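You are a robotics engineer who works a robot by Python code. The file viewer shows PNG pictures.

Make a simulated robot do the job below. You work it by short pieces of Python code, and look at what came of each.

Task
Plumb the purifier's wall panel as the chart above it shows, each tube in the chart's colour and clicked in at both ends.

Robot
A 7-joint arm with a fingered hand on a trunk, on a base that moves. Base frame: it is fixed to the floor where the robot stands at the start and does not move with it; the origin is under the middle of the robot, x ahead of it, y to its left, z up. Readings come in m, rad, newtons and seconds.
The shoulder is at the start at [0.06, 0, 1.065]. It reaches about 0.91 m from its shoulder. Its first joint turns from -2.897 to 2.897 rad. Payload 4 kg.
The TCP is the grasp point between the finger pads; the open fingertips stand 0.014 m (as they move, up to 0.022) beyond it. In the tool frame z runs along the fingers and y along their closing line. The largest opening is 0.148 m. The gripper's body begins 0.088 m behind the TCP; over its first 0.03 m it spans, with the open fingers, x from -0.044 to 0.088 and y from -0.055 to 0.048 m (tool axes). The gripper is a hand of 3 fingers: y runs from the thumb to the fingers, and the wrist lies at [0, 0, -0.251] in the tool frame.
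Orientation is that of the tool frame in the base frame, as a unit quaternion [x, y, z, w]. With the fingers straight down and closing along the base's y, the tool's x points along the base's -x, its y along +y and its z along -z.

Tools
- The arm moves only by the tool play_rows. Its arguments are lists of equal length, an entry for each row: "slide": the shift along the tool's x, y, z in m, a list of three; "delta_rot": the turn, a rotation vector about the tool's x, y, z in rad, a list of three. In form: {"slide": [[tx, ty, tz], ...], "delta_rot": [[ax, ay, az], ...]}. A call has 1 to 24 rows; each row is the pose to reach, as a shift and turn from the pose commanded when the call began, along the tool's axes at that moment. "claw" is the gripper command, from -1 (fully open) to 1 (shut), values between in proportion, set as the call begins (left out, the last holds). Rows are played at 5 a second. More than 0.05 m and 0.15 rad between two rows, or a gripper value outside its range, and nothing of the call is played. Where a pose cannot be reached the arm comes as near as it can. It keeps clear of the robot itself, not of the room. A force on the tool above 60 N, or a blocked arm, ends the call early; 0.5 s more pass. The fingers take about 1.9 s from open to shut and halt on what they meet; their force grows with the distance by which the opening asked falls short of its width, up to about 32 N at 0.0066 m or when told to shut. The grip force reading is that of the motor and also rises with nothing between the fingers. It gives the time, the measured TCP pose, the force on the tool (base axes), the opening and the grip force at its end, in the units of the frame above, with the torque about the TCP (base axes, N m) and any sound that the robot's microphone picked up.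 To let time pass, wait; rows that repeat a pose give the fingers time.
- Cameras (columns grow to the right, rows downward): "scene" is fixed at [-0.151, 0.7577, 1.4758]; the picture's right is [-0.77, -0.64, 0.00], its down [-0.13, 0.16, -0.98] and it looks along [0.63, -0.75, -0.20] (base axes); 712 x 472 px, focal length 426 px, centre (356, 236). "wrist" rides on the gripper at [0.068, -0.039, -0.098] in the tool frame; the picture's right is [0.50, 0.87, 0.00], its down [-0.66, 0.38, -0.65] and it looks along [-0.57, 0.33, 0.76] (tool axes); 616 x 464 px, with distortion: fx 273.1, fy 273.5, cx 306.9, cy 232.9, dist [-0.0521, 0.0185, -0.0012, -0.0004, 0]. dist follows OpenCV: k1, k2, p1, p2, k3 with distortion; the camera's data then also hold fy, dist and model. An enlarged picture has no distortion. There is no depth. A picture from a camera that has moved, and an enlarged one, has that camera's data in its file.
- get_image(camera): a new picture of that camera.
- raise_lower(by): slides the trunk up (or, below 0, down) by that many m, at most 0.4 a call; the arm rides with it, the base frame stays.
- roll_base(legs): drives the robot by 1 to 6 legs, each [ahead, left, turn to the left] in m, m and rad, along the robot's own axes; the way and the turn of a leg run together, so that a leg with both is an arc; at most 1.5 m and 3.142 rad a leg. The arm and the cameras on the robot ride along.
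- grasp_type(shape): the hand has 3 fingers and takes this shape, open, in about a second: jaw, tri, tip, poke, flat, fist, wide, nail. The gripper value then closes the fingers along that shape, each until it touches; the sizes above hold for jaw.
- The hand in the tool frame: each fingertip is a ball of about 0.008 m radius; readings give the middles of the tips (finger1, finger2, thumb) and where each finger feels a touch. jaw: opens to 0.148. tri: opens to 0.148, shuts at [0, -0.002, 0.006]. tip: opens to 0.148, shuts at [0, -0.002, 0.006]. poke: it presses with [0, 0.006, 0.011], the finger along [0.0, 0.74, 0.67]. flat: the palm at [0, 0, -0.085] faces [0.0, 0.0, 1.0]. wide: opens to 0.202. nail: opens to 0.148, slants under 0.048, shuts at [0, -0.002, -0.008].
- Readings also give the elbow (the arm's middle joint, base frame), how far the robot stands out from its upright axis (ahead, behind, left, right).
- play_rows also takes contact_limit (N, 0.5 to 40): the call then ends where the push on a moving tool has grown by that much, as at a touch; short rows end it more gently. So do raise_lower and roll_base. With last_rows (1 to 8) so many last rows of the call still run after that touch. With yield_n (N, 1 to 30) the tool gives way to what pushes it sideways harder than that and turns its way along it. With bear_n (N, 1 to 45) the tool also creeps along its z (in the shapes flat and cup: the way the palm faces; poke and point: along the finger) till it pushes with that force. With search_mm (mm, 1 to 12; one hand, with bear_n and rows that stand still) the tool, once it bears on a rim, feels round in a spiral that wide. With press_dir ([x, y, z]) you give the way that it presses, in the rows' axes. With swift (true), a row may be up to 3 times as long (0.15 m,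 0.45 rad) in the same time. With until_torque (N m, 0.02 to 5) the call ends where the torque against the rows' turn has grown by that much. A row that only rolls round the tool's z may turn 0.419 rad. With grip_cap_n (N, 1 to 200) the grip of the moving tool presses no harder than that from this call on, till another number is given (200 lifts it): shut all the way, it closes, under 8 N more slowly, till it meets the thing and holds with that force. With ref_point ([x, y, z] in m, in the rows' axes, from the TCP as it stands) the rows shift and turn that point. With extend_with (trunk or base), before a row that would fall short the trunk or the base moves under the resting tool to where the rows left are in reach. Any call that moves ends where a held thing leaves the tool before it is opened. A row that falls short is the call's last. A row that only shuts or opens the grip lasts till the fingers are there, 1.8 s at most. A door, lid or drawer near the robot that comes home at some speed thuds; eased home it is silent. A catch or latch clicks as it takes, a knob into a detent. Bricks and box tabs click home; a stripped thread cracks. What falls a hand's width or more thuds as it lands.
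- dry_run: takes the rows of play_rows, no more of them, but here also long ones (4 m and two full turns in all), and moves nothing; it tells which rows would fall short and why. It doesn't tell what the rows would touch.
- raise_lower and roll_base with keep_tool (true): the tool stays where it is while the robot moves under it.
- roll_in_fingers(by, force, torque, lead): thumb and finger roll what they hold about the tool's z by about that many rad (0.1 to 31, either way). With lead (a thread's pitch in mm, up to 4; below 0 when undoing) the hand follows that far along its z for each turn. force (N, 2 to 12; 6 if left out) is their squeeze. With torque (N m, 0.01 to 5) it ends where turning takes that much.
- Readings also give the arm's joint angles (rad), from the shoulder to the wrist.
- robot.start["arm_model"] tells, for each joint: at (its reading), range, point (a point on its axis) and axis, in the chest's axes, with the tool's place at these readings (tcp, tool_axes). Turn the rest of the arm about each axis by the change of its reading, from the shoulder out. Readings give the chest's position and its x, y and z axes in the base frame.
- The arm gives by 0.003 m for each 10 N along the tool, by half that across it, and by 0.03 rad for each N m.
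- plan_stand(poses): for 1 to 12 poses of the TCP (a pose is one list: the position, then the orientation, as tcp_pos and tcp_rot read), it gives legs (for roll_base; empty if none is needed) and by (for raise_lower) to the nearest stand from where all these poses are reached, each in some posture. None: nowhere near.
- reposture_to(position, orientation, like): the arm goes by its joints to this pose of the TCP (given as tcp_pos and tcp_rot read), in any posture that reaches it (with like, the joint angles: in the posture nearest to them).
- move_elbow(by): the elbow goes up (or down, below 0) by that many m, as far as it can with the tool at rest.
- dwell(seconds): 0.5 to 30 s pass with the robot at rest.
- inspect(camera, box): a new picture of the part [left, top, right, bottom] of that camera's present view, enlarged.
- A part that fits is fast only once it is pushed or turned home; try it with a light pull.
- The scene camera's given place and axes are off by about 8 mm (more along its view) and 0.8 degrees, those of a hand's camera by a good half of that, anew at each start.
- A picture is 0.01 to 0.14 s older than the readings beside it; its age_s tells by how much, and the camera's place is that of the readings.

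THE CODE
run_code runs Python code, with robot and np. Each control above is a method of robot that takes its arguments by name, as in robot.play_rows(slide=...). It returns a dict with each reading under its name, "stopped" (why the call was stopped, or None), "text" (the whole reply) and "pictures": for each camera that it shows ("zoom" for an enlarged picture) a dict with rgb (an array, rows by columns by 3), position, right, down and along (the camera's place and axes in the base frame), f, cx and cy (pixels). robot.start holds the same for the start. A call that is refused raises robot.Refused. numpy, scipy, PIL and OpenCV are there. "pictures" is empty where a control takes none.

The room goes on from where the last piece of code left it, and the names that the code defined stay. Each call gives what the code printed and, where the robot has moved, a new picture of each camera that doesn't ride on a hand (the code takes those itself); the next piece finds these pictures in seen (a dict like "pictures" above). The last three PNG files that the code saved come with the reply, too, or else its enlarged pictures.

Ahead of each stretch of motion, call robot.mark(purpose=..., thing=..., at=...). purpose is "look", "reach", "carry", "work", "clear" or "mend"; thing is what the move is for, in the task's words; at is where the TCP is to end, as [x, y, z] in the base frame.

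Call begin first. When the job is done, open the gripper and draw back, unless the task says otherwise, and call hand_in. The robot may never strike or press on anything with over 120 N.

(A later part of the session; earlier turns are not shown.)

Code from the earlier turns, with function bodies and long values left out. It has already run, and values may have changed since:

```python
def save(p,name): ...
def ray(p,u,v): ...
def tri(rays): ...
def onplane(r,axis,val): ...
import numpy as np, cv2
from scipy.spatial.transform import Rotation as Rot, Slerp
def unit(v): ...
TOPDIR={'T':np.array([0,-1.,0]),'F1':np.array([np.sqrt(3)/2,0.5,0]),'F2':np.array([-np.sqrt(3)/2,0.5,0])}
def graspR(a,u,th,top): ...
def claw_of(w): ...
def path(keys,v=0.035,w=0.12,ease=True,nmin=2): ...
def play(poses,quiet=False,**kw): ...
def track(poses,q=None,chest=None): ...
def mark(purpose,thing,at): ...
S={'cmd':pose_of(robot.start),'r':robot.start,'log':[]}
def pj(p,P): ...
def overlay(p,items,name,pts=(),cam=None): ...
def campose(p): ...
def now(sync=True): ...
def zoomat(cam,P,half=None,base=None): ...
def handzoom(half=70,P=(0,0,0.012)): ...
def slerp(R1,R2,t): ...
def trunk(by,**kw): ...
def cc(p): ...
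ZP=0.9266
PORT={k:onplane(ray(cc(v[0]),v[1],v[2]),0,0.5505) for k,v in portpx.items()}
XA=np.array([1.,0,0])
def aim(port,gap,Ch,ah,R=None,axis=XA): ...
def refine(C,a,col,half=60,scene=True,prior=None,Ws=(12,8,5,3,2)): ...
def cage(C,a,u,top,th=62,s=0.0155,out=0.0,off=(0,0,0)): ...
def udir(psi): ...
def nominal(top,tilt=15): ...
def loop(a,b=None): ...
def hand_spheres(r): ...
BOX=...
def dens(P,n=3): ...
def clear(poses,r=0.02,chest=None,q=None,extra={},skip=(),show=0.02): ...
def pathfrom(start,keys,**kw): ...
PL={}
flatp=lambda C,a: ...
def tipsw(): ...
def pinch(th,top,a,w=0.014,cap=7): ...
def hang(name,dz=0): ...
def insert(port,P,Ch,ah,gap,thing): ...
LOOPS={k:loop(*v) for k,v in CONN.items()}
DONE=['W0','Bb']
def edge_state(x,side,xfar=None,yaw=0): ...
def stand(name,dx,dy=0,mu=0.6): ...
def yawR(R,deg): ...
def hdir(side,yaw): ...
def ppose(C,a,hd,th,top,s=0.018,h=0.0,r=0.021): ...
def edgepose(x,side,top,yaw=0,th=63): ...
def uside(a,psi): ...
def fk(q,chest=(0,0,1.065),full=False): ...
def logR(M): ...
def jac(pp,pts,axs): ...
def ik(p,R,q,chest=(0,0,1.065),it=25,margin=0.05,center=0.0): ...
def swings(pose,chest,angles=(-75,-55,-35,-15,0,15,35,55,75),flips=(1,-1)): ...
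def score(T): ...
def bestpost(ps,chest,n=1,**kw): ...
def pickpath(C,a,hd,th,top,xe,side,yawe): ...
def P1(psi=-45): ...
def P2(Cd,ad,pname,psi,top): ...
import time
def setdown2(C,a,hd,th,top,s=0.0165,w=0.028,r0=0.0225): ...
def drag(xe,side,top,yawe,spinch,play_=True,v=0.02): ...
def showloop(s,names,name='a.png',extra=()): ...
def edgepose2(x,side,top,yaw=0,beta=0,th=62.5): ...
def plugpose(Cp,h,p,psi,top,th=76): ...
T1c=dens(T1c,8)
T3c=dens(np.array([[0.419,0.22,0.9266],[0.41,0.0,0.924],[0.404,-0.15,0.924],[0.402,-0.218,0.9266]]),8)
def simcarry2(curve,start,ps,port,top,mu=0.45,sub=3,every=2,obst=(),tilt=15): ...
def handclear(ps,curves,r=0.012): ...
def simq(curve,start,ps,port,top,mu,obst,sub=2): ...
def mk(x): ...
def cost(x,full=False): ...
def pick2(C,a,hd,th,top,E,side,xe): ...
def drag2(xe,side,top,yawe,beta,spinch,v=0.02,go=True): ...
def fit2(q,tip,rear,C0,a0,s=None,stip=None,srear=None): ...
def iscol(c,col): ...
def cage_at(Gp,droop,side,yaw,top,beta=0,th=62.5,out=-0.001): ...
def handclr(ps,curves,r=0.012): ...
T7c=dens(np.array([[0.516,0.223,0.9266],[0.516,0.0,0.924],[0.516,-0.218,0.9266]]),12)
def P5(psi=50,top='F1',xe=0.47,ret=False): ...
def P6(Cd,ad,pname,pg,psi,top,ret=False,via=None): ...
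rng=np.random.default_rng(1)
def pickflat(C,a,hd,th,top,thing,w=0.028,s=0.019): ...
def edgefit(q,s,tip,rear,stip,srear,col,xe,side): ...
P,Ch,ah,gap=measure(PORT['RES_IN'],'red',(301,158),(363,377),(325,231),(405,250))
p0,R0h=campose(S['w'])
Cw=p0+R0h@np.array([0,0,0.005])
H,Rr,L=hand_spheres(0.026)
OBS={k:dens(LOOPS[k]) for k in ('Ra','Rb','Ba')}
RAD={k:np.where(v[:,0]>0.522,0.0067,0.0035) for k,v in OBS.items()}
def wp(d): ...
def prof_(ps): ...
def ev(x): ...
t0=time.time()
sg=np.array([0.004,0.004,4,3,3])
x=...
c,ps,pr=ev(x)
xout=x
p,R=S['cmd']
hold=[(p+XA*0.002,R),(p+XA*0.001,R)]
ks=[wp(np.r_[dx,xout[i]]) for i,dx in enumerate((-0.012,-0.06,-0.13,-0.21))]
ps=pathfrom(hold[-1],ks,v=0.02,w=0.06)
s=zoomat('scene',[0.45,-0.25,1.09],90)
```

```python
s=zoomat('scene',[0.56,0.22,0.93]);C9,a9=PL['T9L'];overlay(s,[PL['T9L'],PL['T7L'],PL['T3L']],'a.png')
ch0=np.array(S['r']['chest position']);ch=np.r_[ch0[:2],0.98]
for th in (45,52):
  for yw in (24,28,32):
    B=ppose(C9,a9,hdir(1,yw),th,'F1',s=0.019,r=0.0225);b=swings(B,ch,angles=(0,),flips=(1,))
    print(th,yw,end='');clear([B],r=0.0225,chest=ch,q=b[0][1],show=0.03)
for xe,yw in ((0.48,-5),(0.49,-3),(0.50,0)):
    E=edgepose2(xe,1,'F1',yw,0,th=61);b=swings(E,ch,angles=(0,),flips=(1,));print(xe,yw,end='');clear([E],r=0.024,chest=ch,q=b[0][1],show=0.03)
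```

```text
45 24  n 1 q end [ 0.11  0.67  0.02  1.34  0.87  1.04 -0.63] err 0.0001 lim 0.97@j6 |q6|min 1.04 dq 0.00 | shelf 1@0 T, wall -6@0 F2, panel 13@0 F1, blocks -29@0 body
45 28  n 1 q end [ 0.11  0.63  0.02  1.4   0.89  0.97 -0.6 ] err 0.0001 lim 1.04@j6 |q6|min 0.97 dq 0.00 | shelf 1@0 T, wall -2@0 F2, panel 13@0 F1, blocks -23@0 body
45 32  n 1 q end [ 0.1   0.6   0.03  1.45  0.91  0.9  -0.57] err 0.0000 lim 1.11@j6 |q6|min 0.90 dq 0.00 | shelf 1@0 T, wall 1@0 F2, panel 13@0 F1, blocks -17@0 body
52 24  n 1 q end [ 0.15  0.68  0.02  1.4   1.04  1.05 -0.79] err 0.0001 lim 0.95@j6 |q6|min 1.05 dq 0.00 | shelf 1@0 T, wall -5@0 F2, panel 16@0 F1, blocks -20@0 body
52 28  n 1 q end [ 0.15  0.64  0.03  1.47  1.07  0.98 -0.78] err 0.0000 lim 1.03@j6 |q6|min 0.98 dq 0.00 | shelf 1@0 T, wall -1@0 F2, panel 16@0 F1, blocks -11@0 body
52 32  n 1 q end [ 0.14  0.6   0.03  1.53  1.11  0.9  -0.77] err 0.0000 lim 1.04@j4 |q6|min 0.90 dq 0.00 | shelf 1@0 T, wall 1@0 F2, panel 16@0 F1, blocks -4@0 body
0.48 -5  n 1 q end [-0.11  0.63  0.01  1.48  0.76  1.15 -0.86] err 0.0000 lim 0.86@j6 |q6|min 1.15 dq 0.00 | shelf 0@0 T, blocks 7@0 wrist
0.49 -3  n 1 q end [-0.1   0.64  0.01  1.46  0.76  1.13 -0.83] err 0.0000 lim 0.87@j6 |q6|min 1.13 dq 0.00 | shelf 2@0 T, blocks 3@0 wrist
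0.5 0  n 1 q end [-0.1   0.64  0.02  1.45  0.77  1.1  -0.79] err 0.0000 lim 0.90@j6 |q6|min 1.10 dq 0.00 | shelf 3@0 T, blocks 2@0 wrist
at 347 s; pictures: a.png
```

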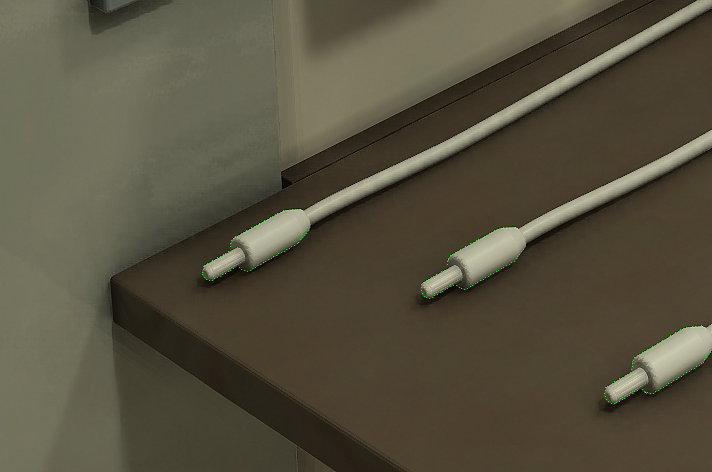

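```python
for th in (54,57,60):
  for yw in (30,34,38):
    B=ppose(C9,a9,hdir(1,yw),th,'F1',s=0.015,r=0.0225);Bp=(B[0]+[-0.008,0,0.015],B[1]);b=swings(B,ch,angles=(0,),flips=(1,))
    print(th,yw,end='');clear([B],r=0.0225,chest=ch,q=b[0][1],show=0.03);print('    up',end='');clear([Bp],r=0.0225,chest=ch,q=b[0][1],show=0.03)
s=zoomat('scene',[0.57,0.16,1.07]);save(s,'a.png')
for nm,Pt in (('bl',[0.5505,0.191,1.057]),('br',[0.5505,0.125,1.057]),('port',PORT['SED_OUT'])): print(nm,pj(s,np.array(Pt,float)))
```

```text
54 30  n 1 q end [ 0.15  0.62  0.03  1.52  1.14  0.94 -0.83] err 0.0000 lim 1.05@j4 |q6|min 0.94 dq 0.00 | shelf 0@0 T, wall 1@0 F2, panel 17@0 F1, blocks -3@0 body
    up  n 1 q end [ 0.15  0.58  0.02  1.54  1.13  0.95 -0.8 ] err 0.0000 lim 1.02@j4 |q6|min 0.95 dq 0.00 | shelf 15@0 T, wall 9@0 F2, panel 16@0 F1, blocks -5@0 palm
54 34  n 1 q end [ 0.14  0.59  0.03  1.58  1.19  0.87 -0.82] err 0.0000 lim 0.98@j4 |q6|min 0.87 dq 0.00 | shelf 0@0 T, wall 3@0 F2, panel 17@0 F1, blocks 3@0 body
    up  n 1 q end [ 0.14  0.55  0.03  1.6   1.17  0.88 -0.8 ] err 0.0000 lim 0.96@j4 |q6|min 0.88 dq 0.00 | shelf 15@0 T, wall 11@0 F2, panel 16@0 F1, blocks -4@0 palm
54 38  n 1 q end [ 0.13  0.56  0.04  1.64  1.23  0.79 -0.82] err 0.0000 lim 0.93@j4 |q6|min 0.79 dq 0.00 | shelf 0@0 T, wall 5@0 F2, panel 17@0 F1, blocks 9@0 body
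    up  n 1 q end [ 0.13  0.51  0.03  1.66  1.21  0.8  -0.79] err 0.0000 lim 0.91@j4 |q6|min 0.80 dq 0.00 | shelf 15@0 T, wall 13@0 F2, panel 16@0 F1, blocks -2@0 palm
57 30  n 1 q end [ 0.16  0.63  0.03  1.55  1.22  0.96 -0.9 ] err 0.0000 lim 1.02@j4 |q6|min 0.96 dq 0.00 | shelf 0@0 T, wall 1@0 F2, panel 18@0 F1, blocks 1@0 body
    up  n 1 q end [ 0.16  0.59  0.02  1.57  1.21  0.97 -0.88] err 0.0000 lim 1.00@j4 |q6|min 0.97 dq 0.00 | shelf 15@0 T, wall 9@0 F2, panel 18@0 F1, blocks -1@0 palm
57 34  n 1 q end [ 0.15  0.59  0.03  1.61  1.27  0.89 -0.91] err 0.0000 lim 0.96@j4 |q6|min 0.89 dq 0.00 | shelf 0@0 T, wall 3@0 F2, panel 19@0 F1, blocks 10@0 body
    up  n 1 q end [ 0.15  0.55  0.03  1.63  1.26  0.9  -0.89] err 0.0000 lim 0.94@j4 |q6|min 0.90 dq 0.00 | shelf 15@0 T, wall 11@0 F2, panel 19@0 F1, blocks 0@0 palm
57 38  n 1 q end [ 0.14  0.56  0.04  1.67  1.33  0.81 -0.92] err 0.0000 lim 0.90@j4 |q6|min 0.81 dq 0.00 | shelf 0@0 T, wall 5@0 F2, panel 19@0 F1, blocks 14@0 palm
    up  n 1 q end [ 0.14  0.52  0.03  1.69  1.31  0.82 -0.89] err 0.0000 lim 0.88@j4 |q6|min 0.82 dq 0.00 | shelf 15@0 T, wall 13@0 F2, panel 19@0 F1, blocks 2@0 palm
60 30  n 1 q end [ 0.17  0.64  0.03  1.57  1.29  0.98 -0.98] err 0.0000 lim 1.00@j4 |q6|min 0.98 dq 0.00 | shelf -0@0 T, wall 1@0 F2, panel 20@0 F1, blocks 7@0 body
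    up  n 1 q end [ 0.17  0.59  0.02  1.59  1.28  0.99 -0.96] err 0.0000 lim 0.97@j4 |q6|min 0.99 dq 0.00 | shelf 15@0 T, wall 9@0 F2, panel 20@0 F1, blocks 3@0 palm
60 34  n 1 q end [ 0.17  0.6   0.03  1.63  1.35  0.91 -0.99] err 0.0000 lim 0.93@j4 |q6|min 0.91 dq 0.00 | shelf -0@0 T, wall 3@0 F2, panel 20@0 F1, blocks 16@0 body
    up  n 1 q end [ 0.17  0.56  0.03  1.66  1.34  0.92 -0.97] err 0.0000 lim 0.91@j4 |q6|min 0.92 dq 0.00 | shelf 15@0 T, wall 11@0 F2, panel 21@0 F1, blocks 5@0 palm
60 38  n 1 q end [ 0.15  0.57  0.03  1.69  1.42  0.84 -1.01] err 0.0000 lim 0.87@j4 |q6|min 0.84 dq 0.00 | shelf -0@0 T, wall 5@0 F2, panel 21@0 F1, blocks 18@0 palm
    up  n 1 q end [ 0.15  0.52  0.03  1.71  1.4   0.85 -0.98] err 0.0000 lim 0.85@j4 |q6|min 0.85 dq 0.00 | shelf 15@0 T, wall 13@0 F2, panel 21@0 F1, blocks 7@0 palm
bl [[326.9138 306.0617]]
br [[457.032  250.4645]]
port [[391.5763 232.8252]]
at 347 s; pictures: a.png
```

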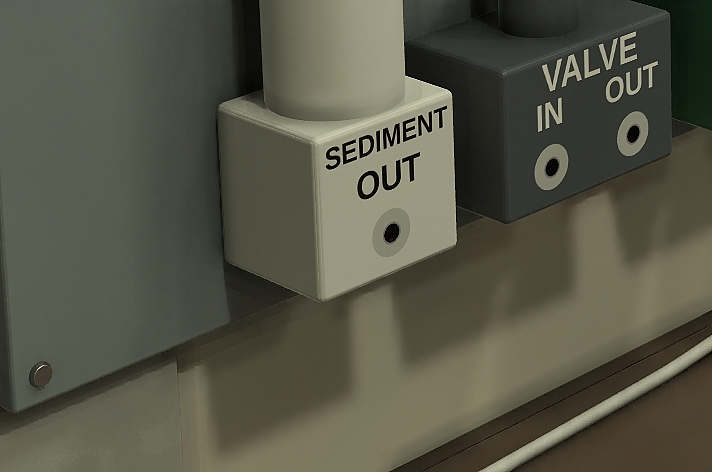

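```python
hd9=hdir(1,34);TH9=57
def drag9(B,E):
    return pathfrom(B,[(B[0]+[-0.015,0.012,0.006],B[1]),(np.array([0.50,0.285,0.946]),slerp(B[1],E[1],0.35)),(E[0]+[0,-0.003,0.037],E[1]),(E[0]+[0,0,0.007],E[1])],v=0.02,w=0.08)
def carry7(E,pn,psi,top='F1'):
    Ch,ah=nominal(top,14);port=PORT[pn];G=aim(port,0.026,Ch,ah,graspR(XA,udir(psi),76,top))
    keys=[(E[0]+[0.015,0.05,0.10],E[1]),plugpose((0.56,0.43,1.28),60,0,0,top),plugpose((0.49,0.33,1.38),20,0,psi*0.7,top),(G[0]-XA*0.02,G[1]),G]
    return pathfrom(E,keys,v=0.042,w=0.13),[aim(port,g,Ch,ah,G[1]) for g in (0.005,-0.016)]
B9=ppose(C9,a9,hd9,TH9,'F1',s=0.0165,r=0.024);E9=edgepose2(0.482,1,'F1',-4,0,th=61)
def P8(pa,pb,pg,psi,top,ret=False):
    Cd,ad=hang(pa);Ch,ah=nominal(top,14);U=uside(ad,pg);g=cage(Cd,ad,U,top,th=63);port=PORT[pb];G=aim(port,0.026,Ch,ah,graspR(XA,udir(psi),76,top));dps=psi-pg
    keys=[plugpose((0.39,Cd[1]*0.7+port[1]*0.3,Cd[2]+0.12),0,-65,pg+dps*0.25,top),plugpose((0.42,Cd[1]*0.1+port[1]*0.9,port[2]-0.04),0,-15,pg+dps*0.8,top),(G[0]-XA*0.03,G[1]),G]
    ps=pathfrom(g,keys,v=0.04,w=0.135)
    if ret: return g,ps
    return [cage(Cd,ad,U,top,th=63,out=0.04),g]+ps+[aim(port,x,Ch,ah,G[1]) for x in (0.005,-0.016)]
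for z in (0.92,1.0):
    ch=np.r_[ch0[:2],z]
    for pn in ('FEED_OUT','SED_IN'):
        o=[]
        for psi in (-20,10,40):
            c1,c2=carry7(E9,pn,psi);b=bestpost([B9]+drag9(B9,E9)+[E9]+c1+c2,ch,flips=(1,),angles=(-35,-15,0,15,35))
            o.append('%d %.2f@%d'%(psi,b[0][0],b[0][1]))
        print(z,pn,o)
    for pa,pb,pg,psi in (('FEED_OUT','SED_IN',130,270),('FEED_OUT','SED_IN',110,250),('SED_IN','FEED_OUT',240,100),('SED_IN','FEED_OUT',220,80)):
        o=[]
        for top in ('T','F1'):
            b=bestpost(P8(pa,pb,pg,psi,top),ch);o.append('%s %.2f@%d%s q7 %.1f'%(top,b[0][0],b[0][1],'+' if b[0][2][5]>0 else '-',b[0][2][6]) if b else 'none')
        print('   ',pa,pb,pg,psi,o)
```

```text
0.92 FEED_OUT ['-20 0.43@-15', '10 0.42@-15', '40 0.42@-15']
0.92 SED_IN ['-20 0.45@-15', '10 0.49@-15', '40 0.48@-15']
    FEED_OUT SED_IN 130 270 ['T 0.42@55+ q7 0.9', 'F1 0.15@75- q7 1.7']
    FEED_OUT SED_IN 110 250 ['T 0.22@15+ q7 1.6', 'F1 0.22@15+ q7 -0.5']
    SED_IN FEED_OUT 240 100 ['T 0.44@0+ q7 -1.3', 'F1 0.35@-75+ q7 -2.6']
    SED_IN FEED_OUT 220 80 ['T 0.50@0+ q7 -1.0', 'F1 0.50@-55+ q7 -2.3']
1.0 FEED_OUT ['-20 0.49@-35', '10 0.49@-35', '40 0.49@-35']
1.0 SED_IN ['-20 0.49@-35', '10 0.49@-35', '40 0.49@-35']
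    FEED_OUT SED_IN 130 270 ['T 0.45@15+ q7 1.4', 'F1 0.26@15+ q7 -0.7']
    FEED_OUT SED_IN 110 250 ['T 0.41@15+ q7 1.7', 'F1 0.41@15+ q7 -0.4']
    SED_IN FEED_OUT 240 100 ['T 0.43@0+ q7 -1.4', 'F1 0.34@-75+ q7 -2.5']
    SED_IN FEED_OUT 220 80 ['T 0.46@0+ q7 -1.0', 'F1 0.49@-55+ q7 -2.3']
at 347 s; pictures: none, as the robot has not moved
```

```python
def hangcurve(pa): return loop(pa) if pa not in HC else HC[pa]
HC={};base_h=loop('CARBON_OUT')-PORT['CARBON_OUT']
for k in PORT: HC[k]=base_h+PORT[k]
def relpath(Gin,u,out=0.045,back=0.035):
    p,R=Gin;return [(p,R)]+[(p-XA*(0.003+back*k)+u*out*k,R) for k in (0.15,0.45,0.8,1)]
def trans(st,pa,psi1,top1,pg,top2,Cd,ad):
    U=uside(ad,pg);pre=cage(Cd,ad,U,top2,th=63,out=0.042);sd=1 if pg<180 else -1;y=PORT[pa][1]
    r1=psi1+(120 if top1=='F1' else 0);r2=pg+(120 if top2=='F1' else 0);r2=r1+(r2-r1+180)%360-180
    ks=[(st[0]+[-0.01,sd*0.06,0],st[1]),plugpose((0.44,y+sd*0.11,PORT[pa][2]-0.08),0,-35,r1+(r2-r1)*0.45,'T'),(pre[0]+U*0.035+[0,0,0.06],slerp(plugpose((0,0,0),0,-35,r1+(r2-r1)*0.45,'T')[1],pre[1],0.85)),pre]
    return pathfrom(st,ks,v=0.04,w=0.135)
res=[]
for z in (0.94,1.0):
  ch=np.r_[ch0[:2],z]
  for an in (-25,-10):
    qs=swings(B9,ch,angles=(an,),flips=(1,))[0][1]
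    for pa,pb,psi1,pg,psi2 in (('FEED_OUT','SED_IN',30,130,270),('FEED_OUT','SED_IN',30,115,255),('SED_IN','FEED_OUT',-20,235,90),('SED_IN','FEED_OUT',-20,220,80)):
        c1,c2=carry7(E9,pa,psi1);A=[B9]+drag9(B9,E9)+[E9]+c1+c2;T1_=track(A,qs,ch);rl=relpath(c2[-1],udir(psi1))
        Bq=rl+trans(rl[-1],pa,psi1,'F1',pg,'T',*hang(pa));T2_=track(Bq,T1_[-1,:7],ch);Cq=P8(pa,pb,pg,psi2,'T');T3_=track(Cq,T2_[-1,:7],ch)
        print(z,an,pa,psi1,pg,psi2,[round(float(score(T)),2) for T in (T1_,T2_,T3_)],len(Bq),len(Cq),np.round(T3_[0,:7],1),np.round(T3_[-1,:7],1))
```

```text
0.94 -25 FEED_OUT 30 130 270 [0.45, 0.3, 0.0] 18 26 [ 0.4  0.3  1.2  1.5 -0.7  1.7  1.7] [-1.3 -0.3 -1.1  1.5  0.1  0.2 -1.9]
0.94 -25 FEED_OUT 30 115 255 [0.45, 0.08, -0.47] 18 27 [ 0.2  0.4  1.2  1.3 -0.8  1.9  2. ] [-1.3 -0.3 -1.   1.5 -0.2  0.1 -1.4]
0.94 -25 SED_IN -20 235 90 [0.49, 0.42, 0.47] 26 27 [ 0.4 -0.   0.1  1.6  0.4  1.5 -1.3] [ 1.7 -0.8  1.1  1.3  0.9  0.5  1.5]
0.94 -25 SED_IN -20 220 80 [0.49, 0.42, 0.47] 24 26 [ 0.5 -0.1  0.2  1.7  0.4  1.3 -1. ] [ 1.7 -0.8  1.1  1.3  0.8  0.6  1.7]
0.94 -10 FEED_OUT 30 130 270 [0.36, 0.38, 0.35] 18 26 [-0.1  0.2  0.6  1.5 -0.5  1.6  1.5] [-1.4 -0.3 -1.1  1.5 -0.4  0.2 -1.5]
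0.94 -10 FEED_OUT 30 115 255 [0.36, 0.2, 0.04] 18 27 [-0.1  0.3  0.6  1.3 -0.6  1.8  1.8] [-1.4 -0.4 -1.1  1.5 -0.5  0.1 -1.1]
0.94 -10 SED_IN -20 235 90 [0.41, 0.44, 0.5] 26 27 [-0.  -0.  -0.3  1.6  0.4  1.5 -1.3] [ 1.5 -0.6  1.2  1.3  0.3  0.4  1.9]
0.94 -10 SED_IN -20 220 80 [0.41, 0.46, 0.5] 24 26 [-0.  -0.1 -0.2  1.7  0.3  1.3 -0.9] [ 1.5 -0.6  1.3  1.3  0.2  0.5  2.1]
1.0 -25 FEED_OUT 30 130 270 [0.49, 0.5, 0.06] 18 26 [ 1.4 -0.6  1.5  1.6  0.2  1.3  1. ] [-1.2 -0.3 -1.   1.7 -0.2  0.1 -1.6]
1.0 -25 FEED_OUT 30 115 255 [0.49, 0.49, -0.02] 18 27 [ 1.6 -0.7  1.6  1.5  0.3  1.5  1.1] [-1.2 -0.3 -1.   1.8 -0.4 -0.1 -1.2]
1.0 -25 SED_IN -20 235 90 [0.49, 0.49, 0.43] 26 27 [ 0.5  0.   0.2  1.8  0.4  1.3 -1.3] [ 1.6 -0.9  1.   1.6  1.1  0.4  1.3]
1.0 -25 SED_IN -20 220 80 [0.49, 0.49, 0.44] 24 26 [ 0.5 -0.1  0.2  1.9  0.4  1.2 -1.1] [ 1.6 -0.9  1.   1.5  1.   0.5  1.5]
1.0 -10 FEED_OUT 30 130 270 [0.29, 0.4, -3.39] 18 26 [ 1.5 -0.3  1.9  1.6 -0.1  1.3  1.3] [ 1.5  0.7  2.1  1.7 -1.6  0.5 -0.6]
1.0 -10 FEED_OUT 30 115 255 [0.29, 0.48, -3.82] 18 27 [ 1.7 -0.5  2.   1.5 -0.   1.5  1.4] [ 1.3  0.9  2.2  1.8 -1.9  0.6 -0.2]
1.0 -10 SED_IN -20 235 90 [0.38, 0.45, 0.46] 26 27 [-0.   0.  -0.3  1.8  0.4  1.3 -1.4] [ 1.5 -0.7  1.1  1.6  0.6  0.3  1.6]
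1.0 -10 SED_IN -20 220 80 [0.38, 0.47, 0.48] 24 26 [ 0.  -0.1 -0.2  1.9  0.4  1.1 -1. ] [ 1.5 -0.7  1.2  1.5  0.6  0.3  1.9]
at 347 s; pictures: none, as the robot has not moved
```

```python
pre9=(B9[0]+[-0.003,0.03,0.016],B9[1]);st=S['cmd']
W1=(pre9[0]+[-0.075,0.03,0.02],B9[1])
keysA=[(st[0]+[-0.0,0.15,0.0],slerp(st[1],B9[1],0.25)),(np.array([0.40,0.17,1.03]),slerp(st[1],B9[1],0.75)),W1]
a1=path(keysA,v=0.045,w=0.13);q1=clear(a1,r=0.026,show=0.06)
q2=q1
for zz in np.linspace(ch0[2],0.94,8): q2=ik(*W1,q2,np.r_[ch0[:2],zz])[0]
ch=np.r_[ch0[:2],0.94];print(np.round(q2,2))
a2_=pathfrom(W1,[(pre9[0]+[-0.015,0.01,0.005],B9[1]),pre9],v=0.02);q3=clear(a2_,r=0.024,chest=ch,q=q2,show=0.03)
dn=[(B9[0]+d,B9[1]) for d in ([-0.001,0.02,0.009],[0,0.009,0.005],[0,0.002,0.003],[0,0,0])]
clear(dn,r=0.024,chest=ch,q=q3,show=0.03)
clear(drag9(B9,E9)+[E9],r=0.014,chest=ch,q=q3,show=0.03)
c1,c2=carry7(E9,'SED_IN',-20);T_=track(dn+drag9(B9,E9)+[E9],q3,ch);clear(c1+c2,r=0.013,chest=ch,q=T_[-1,:7],show=0.03);print(score(track(c1+c2,T_[-1,:7],ch)))
print(np.round(track(a1)[::2,:7],2))
```

```text
n 17 q end [ 0.59  0.23  0.72  1.38  0.71  1.01 -0.07] err 0.0000 lim 0.37@j7 |q6|min 1.01 dq 0.20 | shelf 35@16 F2, blocks 60@16 palm, Ba 57@2 F2, Ra 41@3 F2
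[ 0.68  0.36  0.8   1.86  0.99  0.62 -0.64]
  n 6 q end [ 0.54  0.59  0.67  1.57  0.8   0.67 -0.53] err 0.0000 lim 0.74@j4 |q6|min 0.62 dq 0.07 | shelf 16@5 T, wall 5@5 F2, panel 13@5 F1, blocks 2@5 body
  n 4 q end [ 0.59  0.63  0.67  1.56  0.8   0.7  -0.59] err 0.0000 lim 1.00@j4 |q6|min 0.68 dq 0.02 | shelf 0@3 T, wall 2@1 F2, panel 13@0 F1, blocks 5@0 body
  n 14 q end [ 0.29  0.66  0.63  1.43  0.35  1.08 -0.54] err 0.0001 lim 0.87@j4 |q6|min 0.69 dq 0.06 | shelf 3@13 T, wall 14@0 F2, panel 25@0 F1, blocks 8@12 wrist
  n 22 q end [ 0.68 -0.03  0.66  1.21  0.17  0.63  1.27] err 0.0001 lim 0.80@j6 |q6|min 0.63 dq 0.21 | shelf 19@0 T, blocks 3@21 F1, feed 3@21 F1
0.4822637172683439
[[ 1.2   0.36 -0.22  1.42  1.73  1.55 -2.63]
 [ 1.11  0.12 -0.23  1.62  1.53  1.46 -2.39]
 [ 1.02 -0.08 -0.17  1.73  1.34  1.36 -2.05]
 [ 0.96 -0.22 -0.05  1.77  1.17  1.3  -1.67]
 [ 0.91 -0.28  0.1   1.76  1.06  1.27 -1.27]
 [ 0.86 -0.26  0.28  1.7   1.    1.25 -0.9 ]
 [ 0.81 -0.15  0.49  1.61  0.93  1.18 -0.56]
 [ 0.7   0.08  0.68  1.47  0.8   1.07 -0.23]
 [ 0.59  0.23  0.72  1.38  0.71  1.01 -0.07]]
at 347 s; pictures: none, as the robot has not moved
```

```python
pre9=(B9[0]+[-0.014,0.03,0.018],B9[1])
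mark('reach','white tube for FEED OUT - SEDIMENT IN',pre9[0])
play(a1,claw=claw_of(0.032));trunk(0.94-ch0[2],keep_tool=True)
ps=path([(pre9[0]+[-0.015,0.01,0.003],B9[1]),pre9],v=0.02);clear(ps,r=0.024,show=0.03)
play(ps);now();WTHR=70
C,a=refine(C9,a9,'white',scene=False,prior=flatp);print(C9,a9);save(S['w'],'b.png');s=zoomat('scene',[0.56,0.22,1.0],90);save(s,'c.png')
```

```text
t 350.9 stop None | p [0.5116 0.3005 0.9763] dcmd mm [ 0.6  1.6 -1.6] deg [ 0.08 -0.14 -0.01] | F [0.0, 0.4, -0.6] M [-0.03, -0.01, 0.01] | w 0.0332 gf 0.1 | q [0.548, 0.213, 0.663, 1.389, 0.733, 1.011, -0.087]
    {"joints allow a turn about the tool's z of": [3.142, -3.84]}
t 354.2 stop None | p [0.5119 0.299  0.9768] dcmd mm [ 0.9  0.1 -1.1] deg [-0.   -0.01 -0.06] | F [-0.7, 0.5, -0.6] M [0.01, -0.02, 0.0] | w 0.0332 gf 0.0 | q [0.663, 0.361, 0.792, 1.861, 1.007, 0.618, -0.651]
  n 6 q end [ 0.56  0.56  0.68  1.62  0.84  0.67 -0.56] err 0.0000 lim 0.73@j4 |q6|min 0.63 dq 0.05 | shelf 18@5 T, wall 16@5 F2, panel 23@5 F1, blocks 8@5 palm
t 355.9 stop None | p [0.5756 0.2702 0.9601] dcmd mm [0.6 1.3 0.2] deg [ 0.03 -0.01  0.13] | F [-0.4, -0.6, 0.0] M [0.02, 0.01, 0.02] | w 0.0332 gf 0.1 | q [0.555, 0.555, 0.674, 1.618, 0.843, 0.663, -0.565]
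    {"joints allow a turn about the tool's z of": [3.665, -3.84]}
cam-pose [0.576  0.2707 0.9598] vs cmd mm [ 1.   1.8 -0. ] deg [ 0.02 -0.03 -0.04] vs read [ 0.4  0.5 -0.3] tips [[0.0201, 0.0116, 0.0051], [-0.0206, 0.0115, 0.0047], [0.0001, -0.0239, 0.0059]]
C [0.5878 0.2541 0.9274] a [-0.0416  0.9991 -0.0008] n [186] med res [0.13]
[0.5873 0.2538 0.9266] [-0.0433  0.9991  0.    ]
at 356 s; pictures: scene, a.png, b.png, c.png
```

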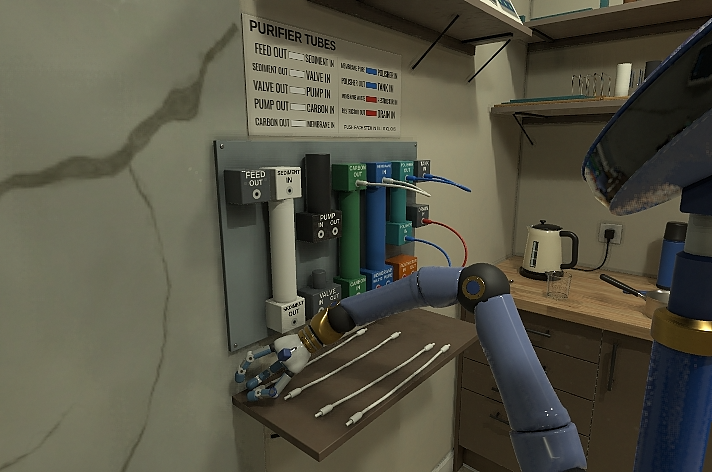

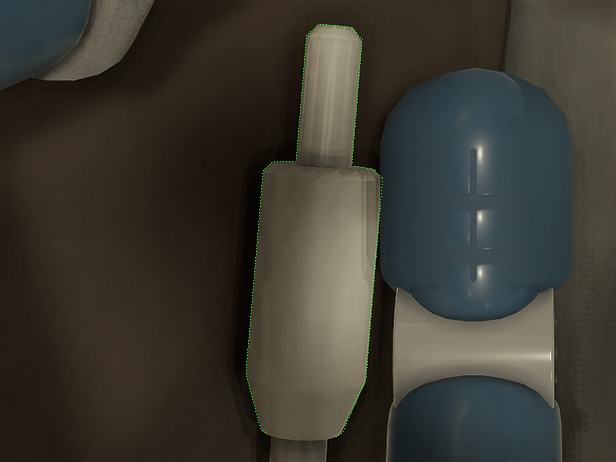

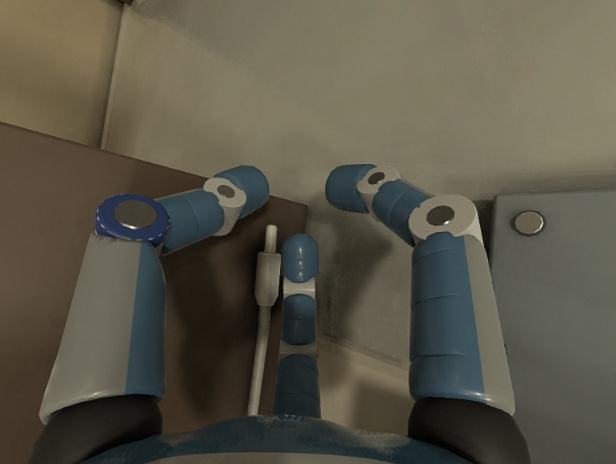

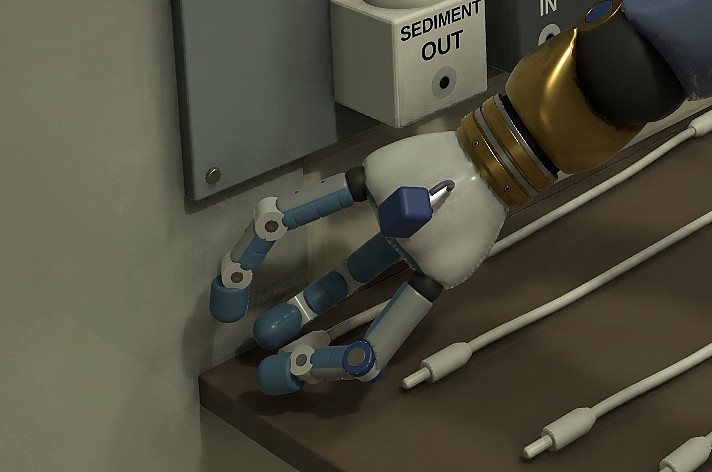

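```python
print('corner',np.round(onplane(ray(cc(S['w']),307,205),2,0.920),4))
Cz=np.array([C[0],C[1],ZP]);B9=ppose(Cz,a,hd9,TH9,'F1',s=0.0165,r=0.024)
dn=[(B9[0]+d,B9[1]) for d in ([-0.007,0.029,0.015],[-0.002,0.024,0.011],[0,0.017,0.007],[0,0.009,0.0045],[0,0.003,0.003],[0,0,0.0018],[0,0,0.0006],[0,0,-0.0005],[0,0,-0.0015],[0,0,-0.0025],[0,0,-0.0035])]
mark('reach','white tube for FEED OUT - SEDIMENT IN',B9[0])
r=play(dn,contact_limit=3)
now();n=np.cross([0,0,1],a);tw=tipsw();d=tw-C;print('z',tw[:,2],'side',d@n,'s',-d@a)
q=handzoom(90);save(q,'a.png');s=zoomat('scene',[0.56,0.22,1.0],90);save(s,'b.png')
```

```text
corner [0.6218 0.2885 0.92  ]
t 358.9 stop stopped in row 10: the force on the tool changed by as much as was asked; the commanded pose now lies on the row's line, as far along as the tool got | p [0.5878 0.2378 0.9413] dcmd mm [0. 0. 0.] deg [0. 0. 0.] | F [-0.3, 0.2, 2.8] M [0.04, 0.03, -0.03] | w 0.0325 gf 0.1 | q [0.585, 0.621, 0.653, 1.567, 0.819, 0.702, -0.606]
    {'touch': [None, None, [-0.005, -0.0252, 0.0149]], "joints allow a turn about the tool's z of": [3.84, -3.665], 'stopped in row 10': "the force on the tool changed by as much as was asked; the commanded pose now lies on the row's line, as far along as the tool got"}
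cam-pose [0.5869 0.2395 0.9419] vs cmd mm [-0.9  1.7  0.6] deg [ 0.15  0.05 -0.09] vs read [-0.9  1.7  0.6] tips [[0.0201, 0.0116, 0.0051], [-0.0206, 0.0115, 0.0047], [-0.0001, -0.0224, 0.0057]]
z [0.9586 0.9291 0.9293] side [-0.0086 -0.0132  0.0179] s [0.001  0.0287 0.0041]
at 359 s; pictures: scene, a.png, b.png
```

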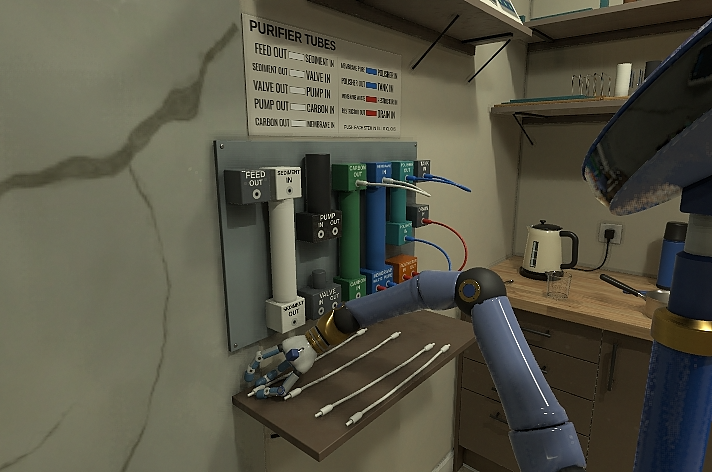

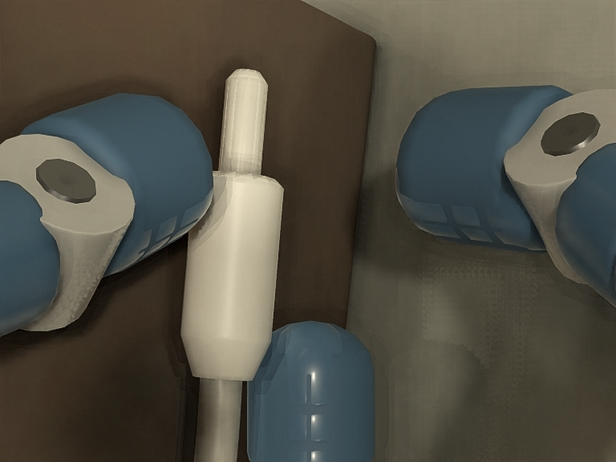

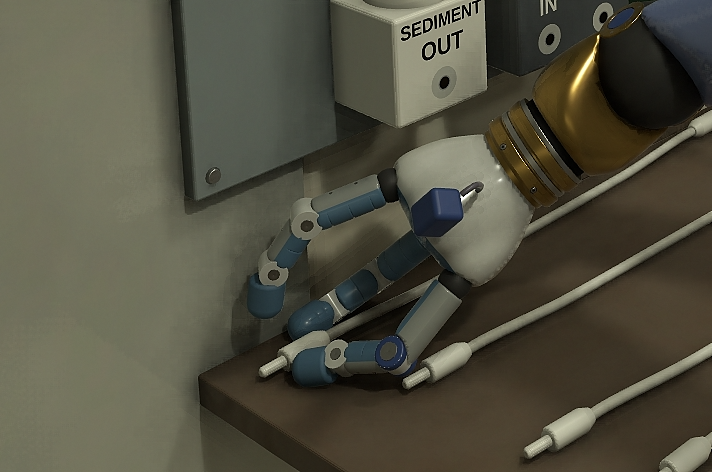

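```python
r=pinch(TH9,'F1',a,w=0.010,cap=5)
now(False);tw=tipsw();d=tw-C;print('z',tw[:,2],'side',d@n,'s',-d@a)
q=handzoom(90);save(q,'a.png')
```

```text
r 0.0230 sink 0.0048
t 360.6 stop None | p [0.5882 0.2384 0.9382] dcmd mm [ 1.3 -1.1  1.1] deg [-0.15 -0.05  0.09] | F [-1.4, 0.2, 2.3] M [-0.03, 0.03, 0.03] | w 0.0178 gf 5.3 | q [0.585, 0.628, 0.654, 1.573, 0.822, 0.695, -0.614]
    {'mean force': [-0.91, 0.3, 2.45], 'touch': [None, [-0.0117, 0.0034, 0.0036], [-0.0031, -0.0109, 0.0099]], "joints allow a turn about the tool's z of": [3.84, -3.665]}
cam-pose [0.5888 0.2387 0.938 ] vs cmd mm [ 1.9 -0.8  0.9] deg [-0.07 -0.   -0.02] vs read [ 0.6  0.3 -0.2] tips [[0.0099, 0.0048, 0.0027], [-0.0132, 0.0086, 0.0055], [0.0011, -0.0143, 0.0047]]
z [0.9457 0.929  0.9302] side [-0.0046 -0.0121  0.0097] s [0.0084 0.0232 0.0073]
at 361 s; pictures: scene, a.png
```

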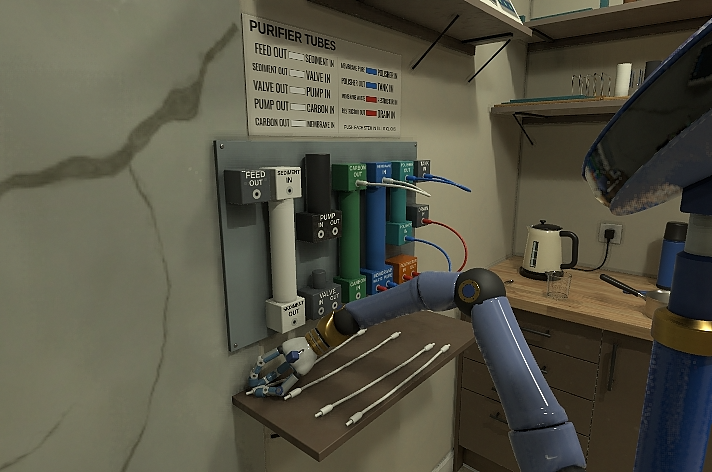

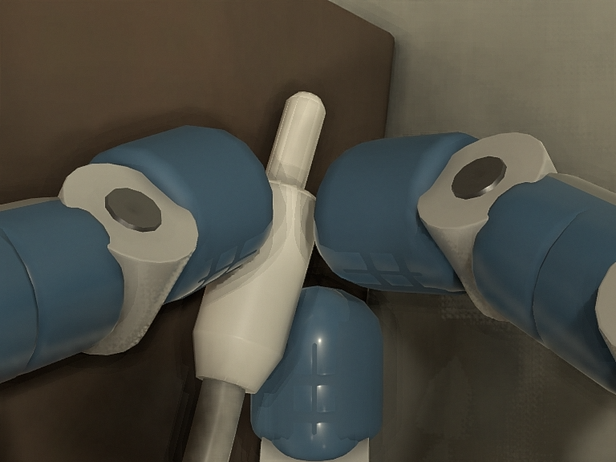

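```python
Ce,ae,_=edge_state(0.484,1,yaw=-4);E=edgepose2(0.484,1,'F1',-4,0,th=61);E=(E[0]+ae*0.008,E[1])
B=S['cmd'];ps=path([(B[0]+[-0.015,0.016,0.008],B[1]),(np.array([0.505,0.292,0.948]),slerp(B[1],E[1],0.35)),(E[0]+[0,-0.003,0.037],E[1]),(E[0]+[0,0,0.007],E[1])],v=0.018,w=0.08)
clear(ps,r=0.015,extra={'T7':T7c},show=0.03)
mark('carry','draw the plug out over the shelf\'s end',ps[-1][0]);r=play(ps)
if np.linalg.norm(np.array(r['tcp_pos'])-ps[-1][0])<0.012:
    p,R=S['cmd'];mark('reach','three-finger grip on the collar',p-[0,0,0.005])
    play([(p-[0,0,k],R) for k in (0.002,0.005,0.005,0.005)],claw=claw_of(0.034),grip_cap_n=200)
now();q=handzoom(75);save(q,'a.png');s=zoomat('scene',S['cmd'][0]+[0,-0.04,0],80);save(s,'b.png')
```

```text
n 14 q end [ 0.26  0.66  0.61  1.41  0.36  1.08 -0.53] err 0.0000 lim 0.88@j4 |q6|min 0.68 dq 0.06 | shelf 1@0 F2, wall 14@0 F2, panel 28@0 F1, blocks 7@13 wrist, T7 1@0 T
t 363.1 stop stopped in row 10: the held thing left the tool; the commanded pose is now the measured one | p [0.4994 0.3132 0.9445] dcmd mm [0. 0. 0.] deg [0. 0. 0.] | F [1.2, 0.4, -0.2] M [0.01, -0.04, 0.02] | w 0.013 gf 3.3 | q [0.452, 0.515, 0.648, 1.588, 0.581, 0.929, -0.55]
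    {"joints allow a turn about the tool's z of": [3.665, -3.491], 'stopped in row 10': 'the held thing left the tool; the commanded pose is now the measured one'}
cam-pose [0.4989 0.3152 0.945 ] vs cmd mm [-0.5  2.   0.5] deg [ 0.01  0.07 -0.14] vs read [-0.5  2.   0.5] tips [[0.009, 0.0058, 0.0036], [-0.0086, 0.0056, 0.0037], [-0.0005, -0.0109, 0.0038]]
at 363 s; pictures: scene, a.png, b.png
```

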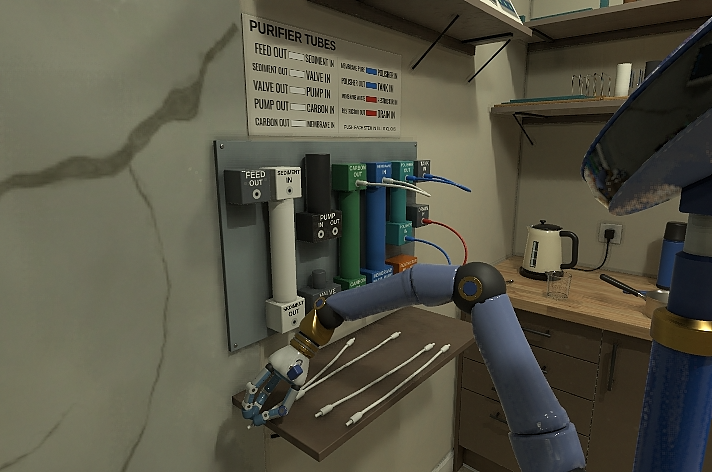

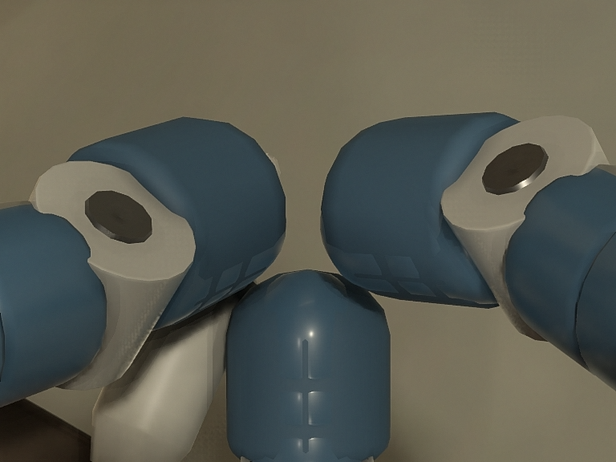

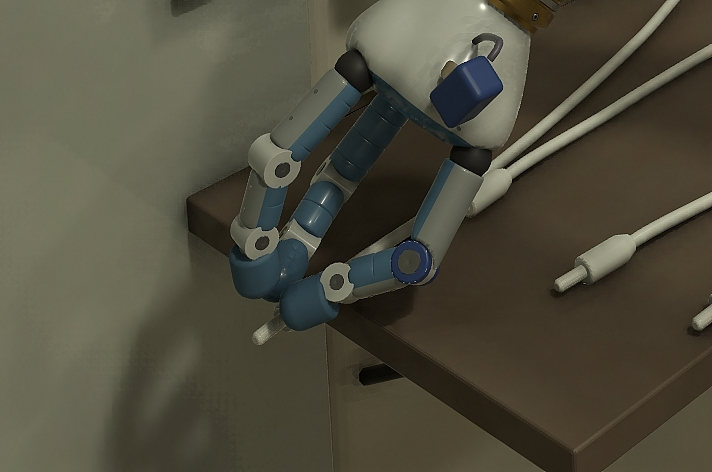

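```python
for z in (0.924,0.921,0.918): print(np.round(onplane(ray(s,258,339),2,z),4))
print(np.round(onplane(ray(s,385,243),2,0.924),4),np.round(onplane(ray(s,500,165),2,0.924),4),np.round(onplane(ray(s,668,5),2,0.924),4))
print(tri([ray(s,258,339),ray(q,262,160)]))
save(S['w'],'a.png');s2=zoomat('scene',[0.53,0.1,0.93],90);overlay(s2,[PL['T7L']],'b.png')
```

```text
[0.4969 0.3332 0.924 ]
[0.5004 0.3309 0.921 ]
[0.504  0.3286 0.918 ]
[0.5099 0.2512 0.924 ] [0.5176 0.1699 0.924 ] [ 0.5686 -0.0128  0.924 ]
(array([0.4991, 0.3318, 0.9222]), [4.618304881756614e-05, 4.618304881781533e-05])
at 363 s; pictures: a.png, b.png
```

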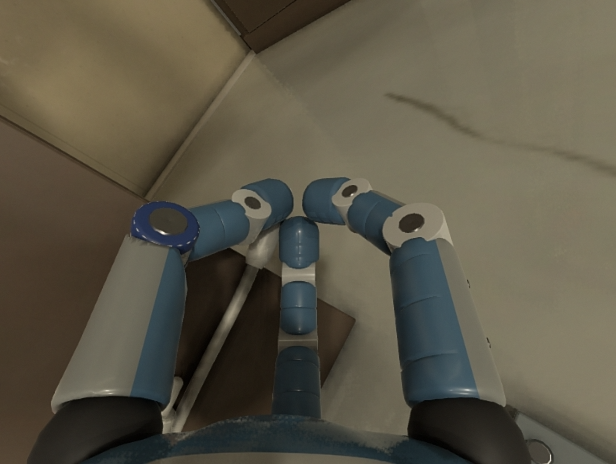

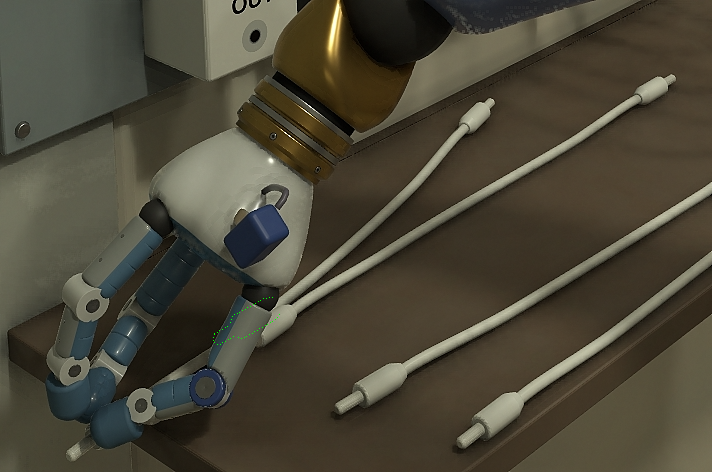

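```python
a=unit([-0.12,0.99,-0.06]);C=np.array([0.4991,0.3318,0.9222])-a*0.0152;hd=hdir(1,4);th=46
def lowpose(C,a,hd,th,top,s,z,r=0.0235):
    R=graspR(hd,[0,0,1],th,top);m=np.array(C)-a*s;m[2]=z;return m-R@(-TOPDIR[top]*r/2+[0,0,0.0055]),R
g=lambda z:lowpose(C,a,hd,th,'F1',0.016,z)
T7n=dens(np.array([[0.497,0.22,0.9296],[0.499,0.18,0.9296],[0.51,0.0,0.924]]),10)
clear([g(0.940),g(0.932),g(0.927),g(0.925),g(0.923)],r=0.0235,extra={'T7':T7n},show=0.03)
mark('mend','white plug that slipped from the pinch',g(0.925)[0])
ps=path([g(0.941)],v=0.008,w=0.08);play(ps+[g(0.938),g(0.936)],claw=claw_of(0.032),grip_cap_n=200)
now();WTHR=70
C,a=refine(C,a,'white',scene=True,prior=lambda C_,a_:[(C_[2]-0.9235)/0.002])
```

```text
n 5 q end [ 0.43  0.62  0.64  1.45  0.5   1.08 -0.59] err 0.0001 lim 0.89@j6 |q6|min 1.08 dq 0.02 | shelf -2@4 F2, blocks 12@0 wrist
t 364.4 stop None | p [0.5025 0.3039 0.947 ] dcmd mm [-0.6 -1.2 -1.3] deg [0.15 0.09 0.43] | F [0.2, -0.3, 0.3] M [0.01, 0.03, 0.01] | w 0.0323 gf 0.0 | q [0.428, 0.614, 0.635, 1.421, 0.499, 1.117, -0.574]
    {"joints allow a turn about the tool's z of": [3.84, -3.316]}
cam-pose [0.5027 0.3035 0.9486] vs cmd mm [-0.5 -1.6  0.4] deg [0.13 0.11 0.38] vs read [ 0.2 -0.4  1.6] tips [[0.0211, 0.0118, 0.0051], [-0.0206, 0.012, 0.006], [-0.0004, -0.0238, 0.0068]]
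C [0.5015 0.3154 0.9226] a [-0.1133  0.9921 -0.0536] n [217, 75] med res [0.37, 0.34]
at 364 s; pictures: scene, a.png, b.png
```

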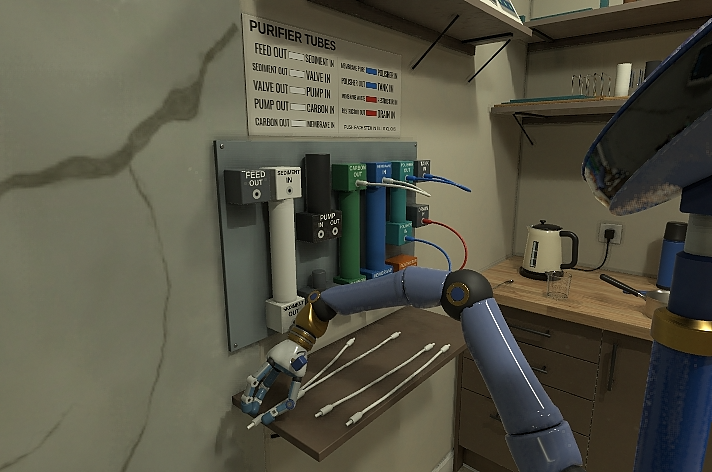

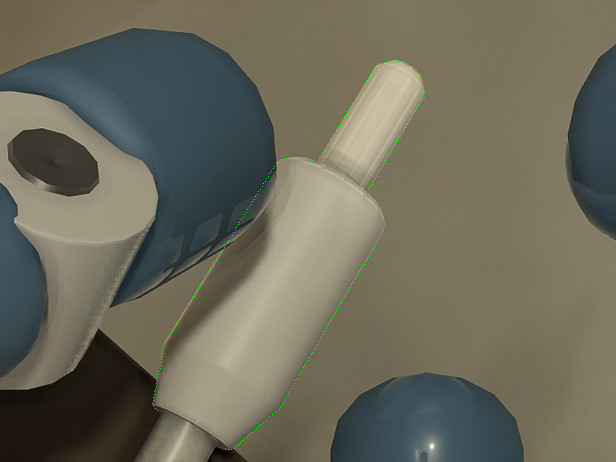

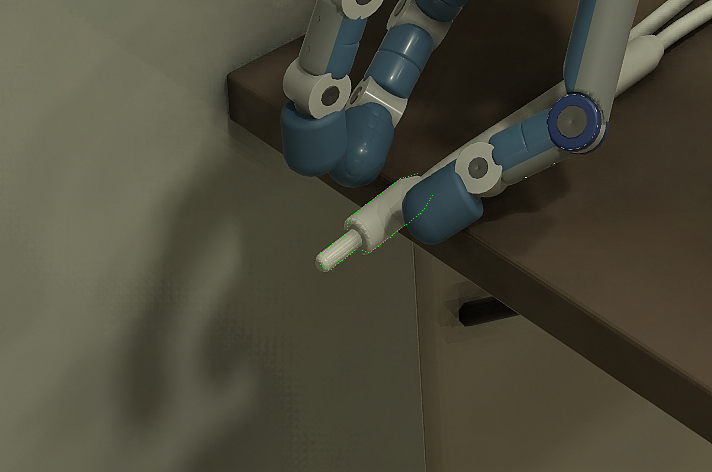

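```python
th=44;g=lambda z:lowpose(C,a,hdir(1,3),th,'F1',0.0135,z)
clear([g(z) for z in (0.926,0.9235,0.922)],r=0.0235,show=0.03)
mark('mend','white plug that slipped from the pinch',g(0.923)[0])
r=play([g(z) for z in (0.932,0.928,0.9255,0.924,0.9228,0.9218)],contact_limit=2.5)
now();n=np.cross([0,0,1],a);tw=tipsw();d=tw-C;print('z',tw[:,2],'side',d@n,'s',-d@a)
p,R=S['cmd'];sink=0.0035
r=play([(p-[0,0,sink*k],R) for k in (0.3,0.65,1,1,1,1)],claw=claw_of(0.010),grip_cap_n=6)
now(False);tw=tipsw();d=tw-C;print('z',tw[:,2],'side',d@n,'s',-d@a)
q=handzoom(80);save(q,'a.png');s=zoomat('scene',C);save(s,'b.png')
```

```text
n 3 q end [ 0.4   0.63  0.62  1.42  0.46  1.1  -0.56] err 0.0000 lim 0.90@j6 |q6|min 1.10 dq 0.01 | shelf -3@2 F2, blocks 8@0 wrist
t 366.2 stop stopped in row 6: the force on the tool changed by as much as was asked; the commanded pose now lies on the row's line, as far along as the tool got | p [0.5039 0.3067 0.9358] dcmd mm [0. 0. 0.] deg [0. 0. 0.] | F [-0.7, -0.7, 2.2] M [-0.01, -0.06, -0.03] | w 0.0317 gf 0.1 | q [0.4, 0.623, 0.621, 1.424, 0.469, 1.096, -0.569]
    {'touch': [None, [-0.0387, 0.0166, -0.003], None], "joints allow a turn about the tool's z of": [3.84, -3.316], 'stopped in row 6': "the force on the tool changed by as much as was asked; the commanded pose now lies on the row's line, as far along as the tool got"}
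cam-pose [0.5035 0.3073 0.9364] vs cmd mm [-0.4  0.6  0.6] deg [ 0.03 -0.01 -0.12] vs read [-0.4  0.6  0.6] tips [[0.0211, 0.0118, 0.0051], [-0.0203, 0.0122, 0.0059], [-0.0004, -0.0238, 0.0068]]
z [0.9497 0.9243 0.9229] side [-0.0041 -0.0208  0.0197] s [-0.0109  0.0159  0.0088]
t 367.5 stop None | p [0.5041 0.307  0.9332] dcmd mm [ 0.6 -0.3  0.3] deg [0.04 0.06 0.25] | F [0.5, -0.8, 0.0] M [0.0, -0.01, -0.02] | w 0.0123 gf 3.0 | q [0.401, 0.627, 0.621, 1.426, 0.471, 1.093, -0.574]
    {'mean force': [-0.03, -0.26, 0.65], 'touch': [None, [-0.0083, 0.0035, 0.004], [-0.0027, -0.0082, 0.007]], "joints allow a turn about the tool's z of": [3.84, -3.316]}
cam-pose [0.504  0.3087 0.9333] vs cmd mm [0.5 1.4 0.4] deg [0.06 0.18 0.02] vs read [-0.1  1.7  0.1] tips [[0.009, 0.0049, 0.0038], [-0.0116, 0.0076, 0.0064], [0.0006, -0.0138, 0.006]]
z [0.9378 0.9244 0.9245] side [-0.0031 -0.0139  0.0104] s [-0.0021  0.0091  0.0053]
at 368 s; pictures: scene, a.png, b.png
```

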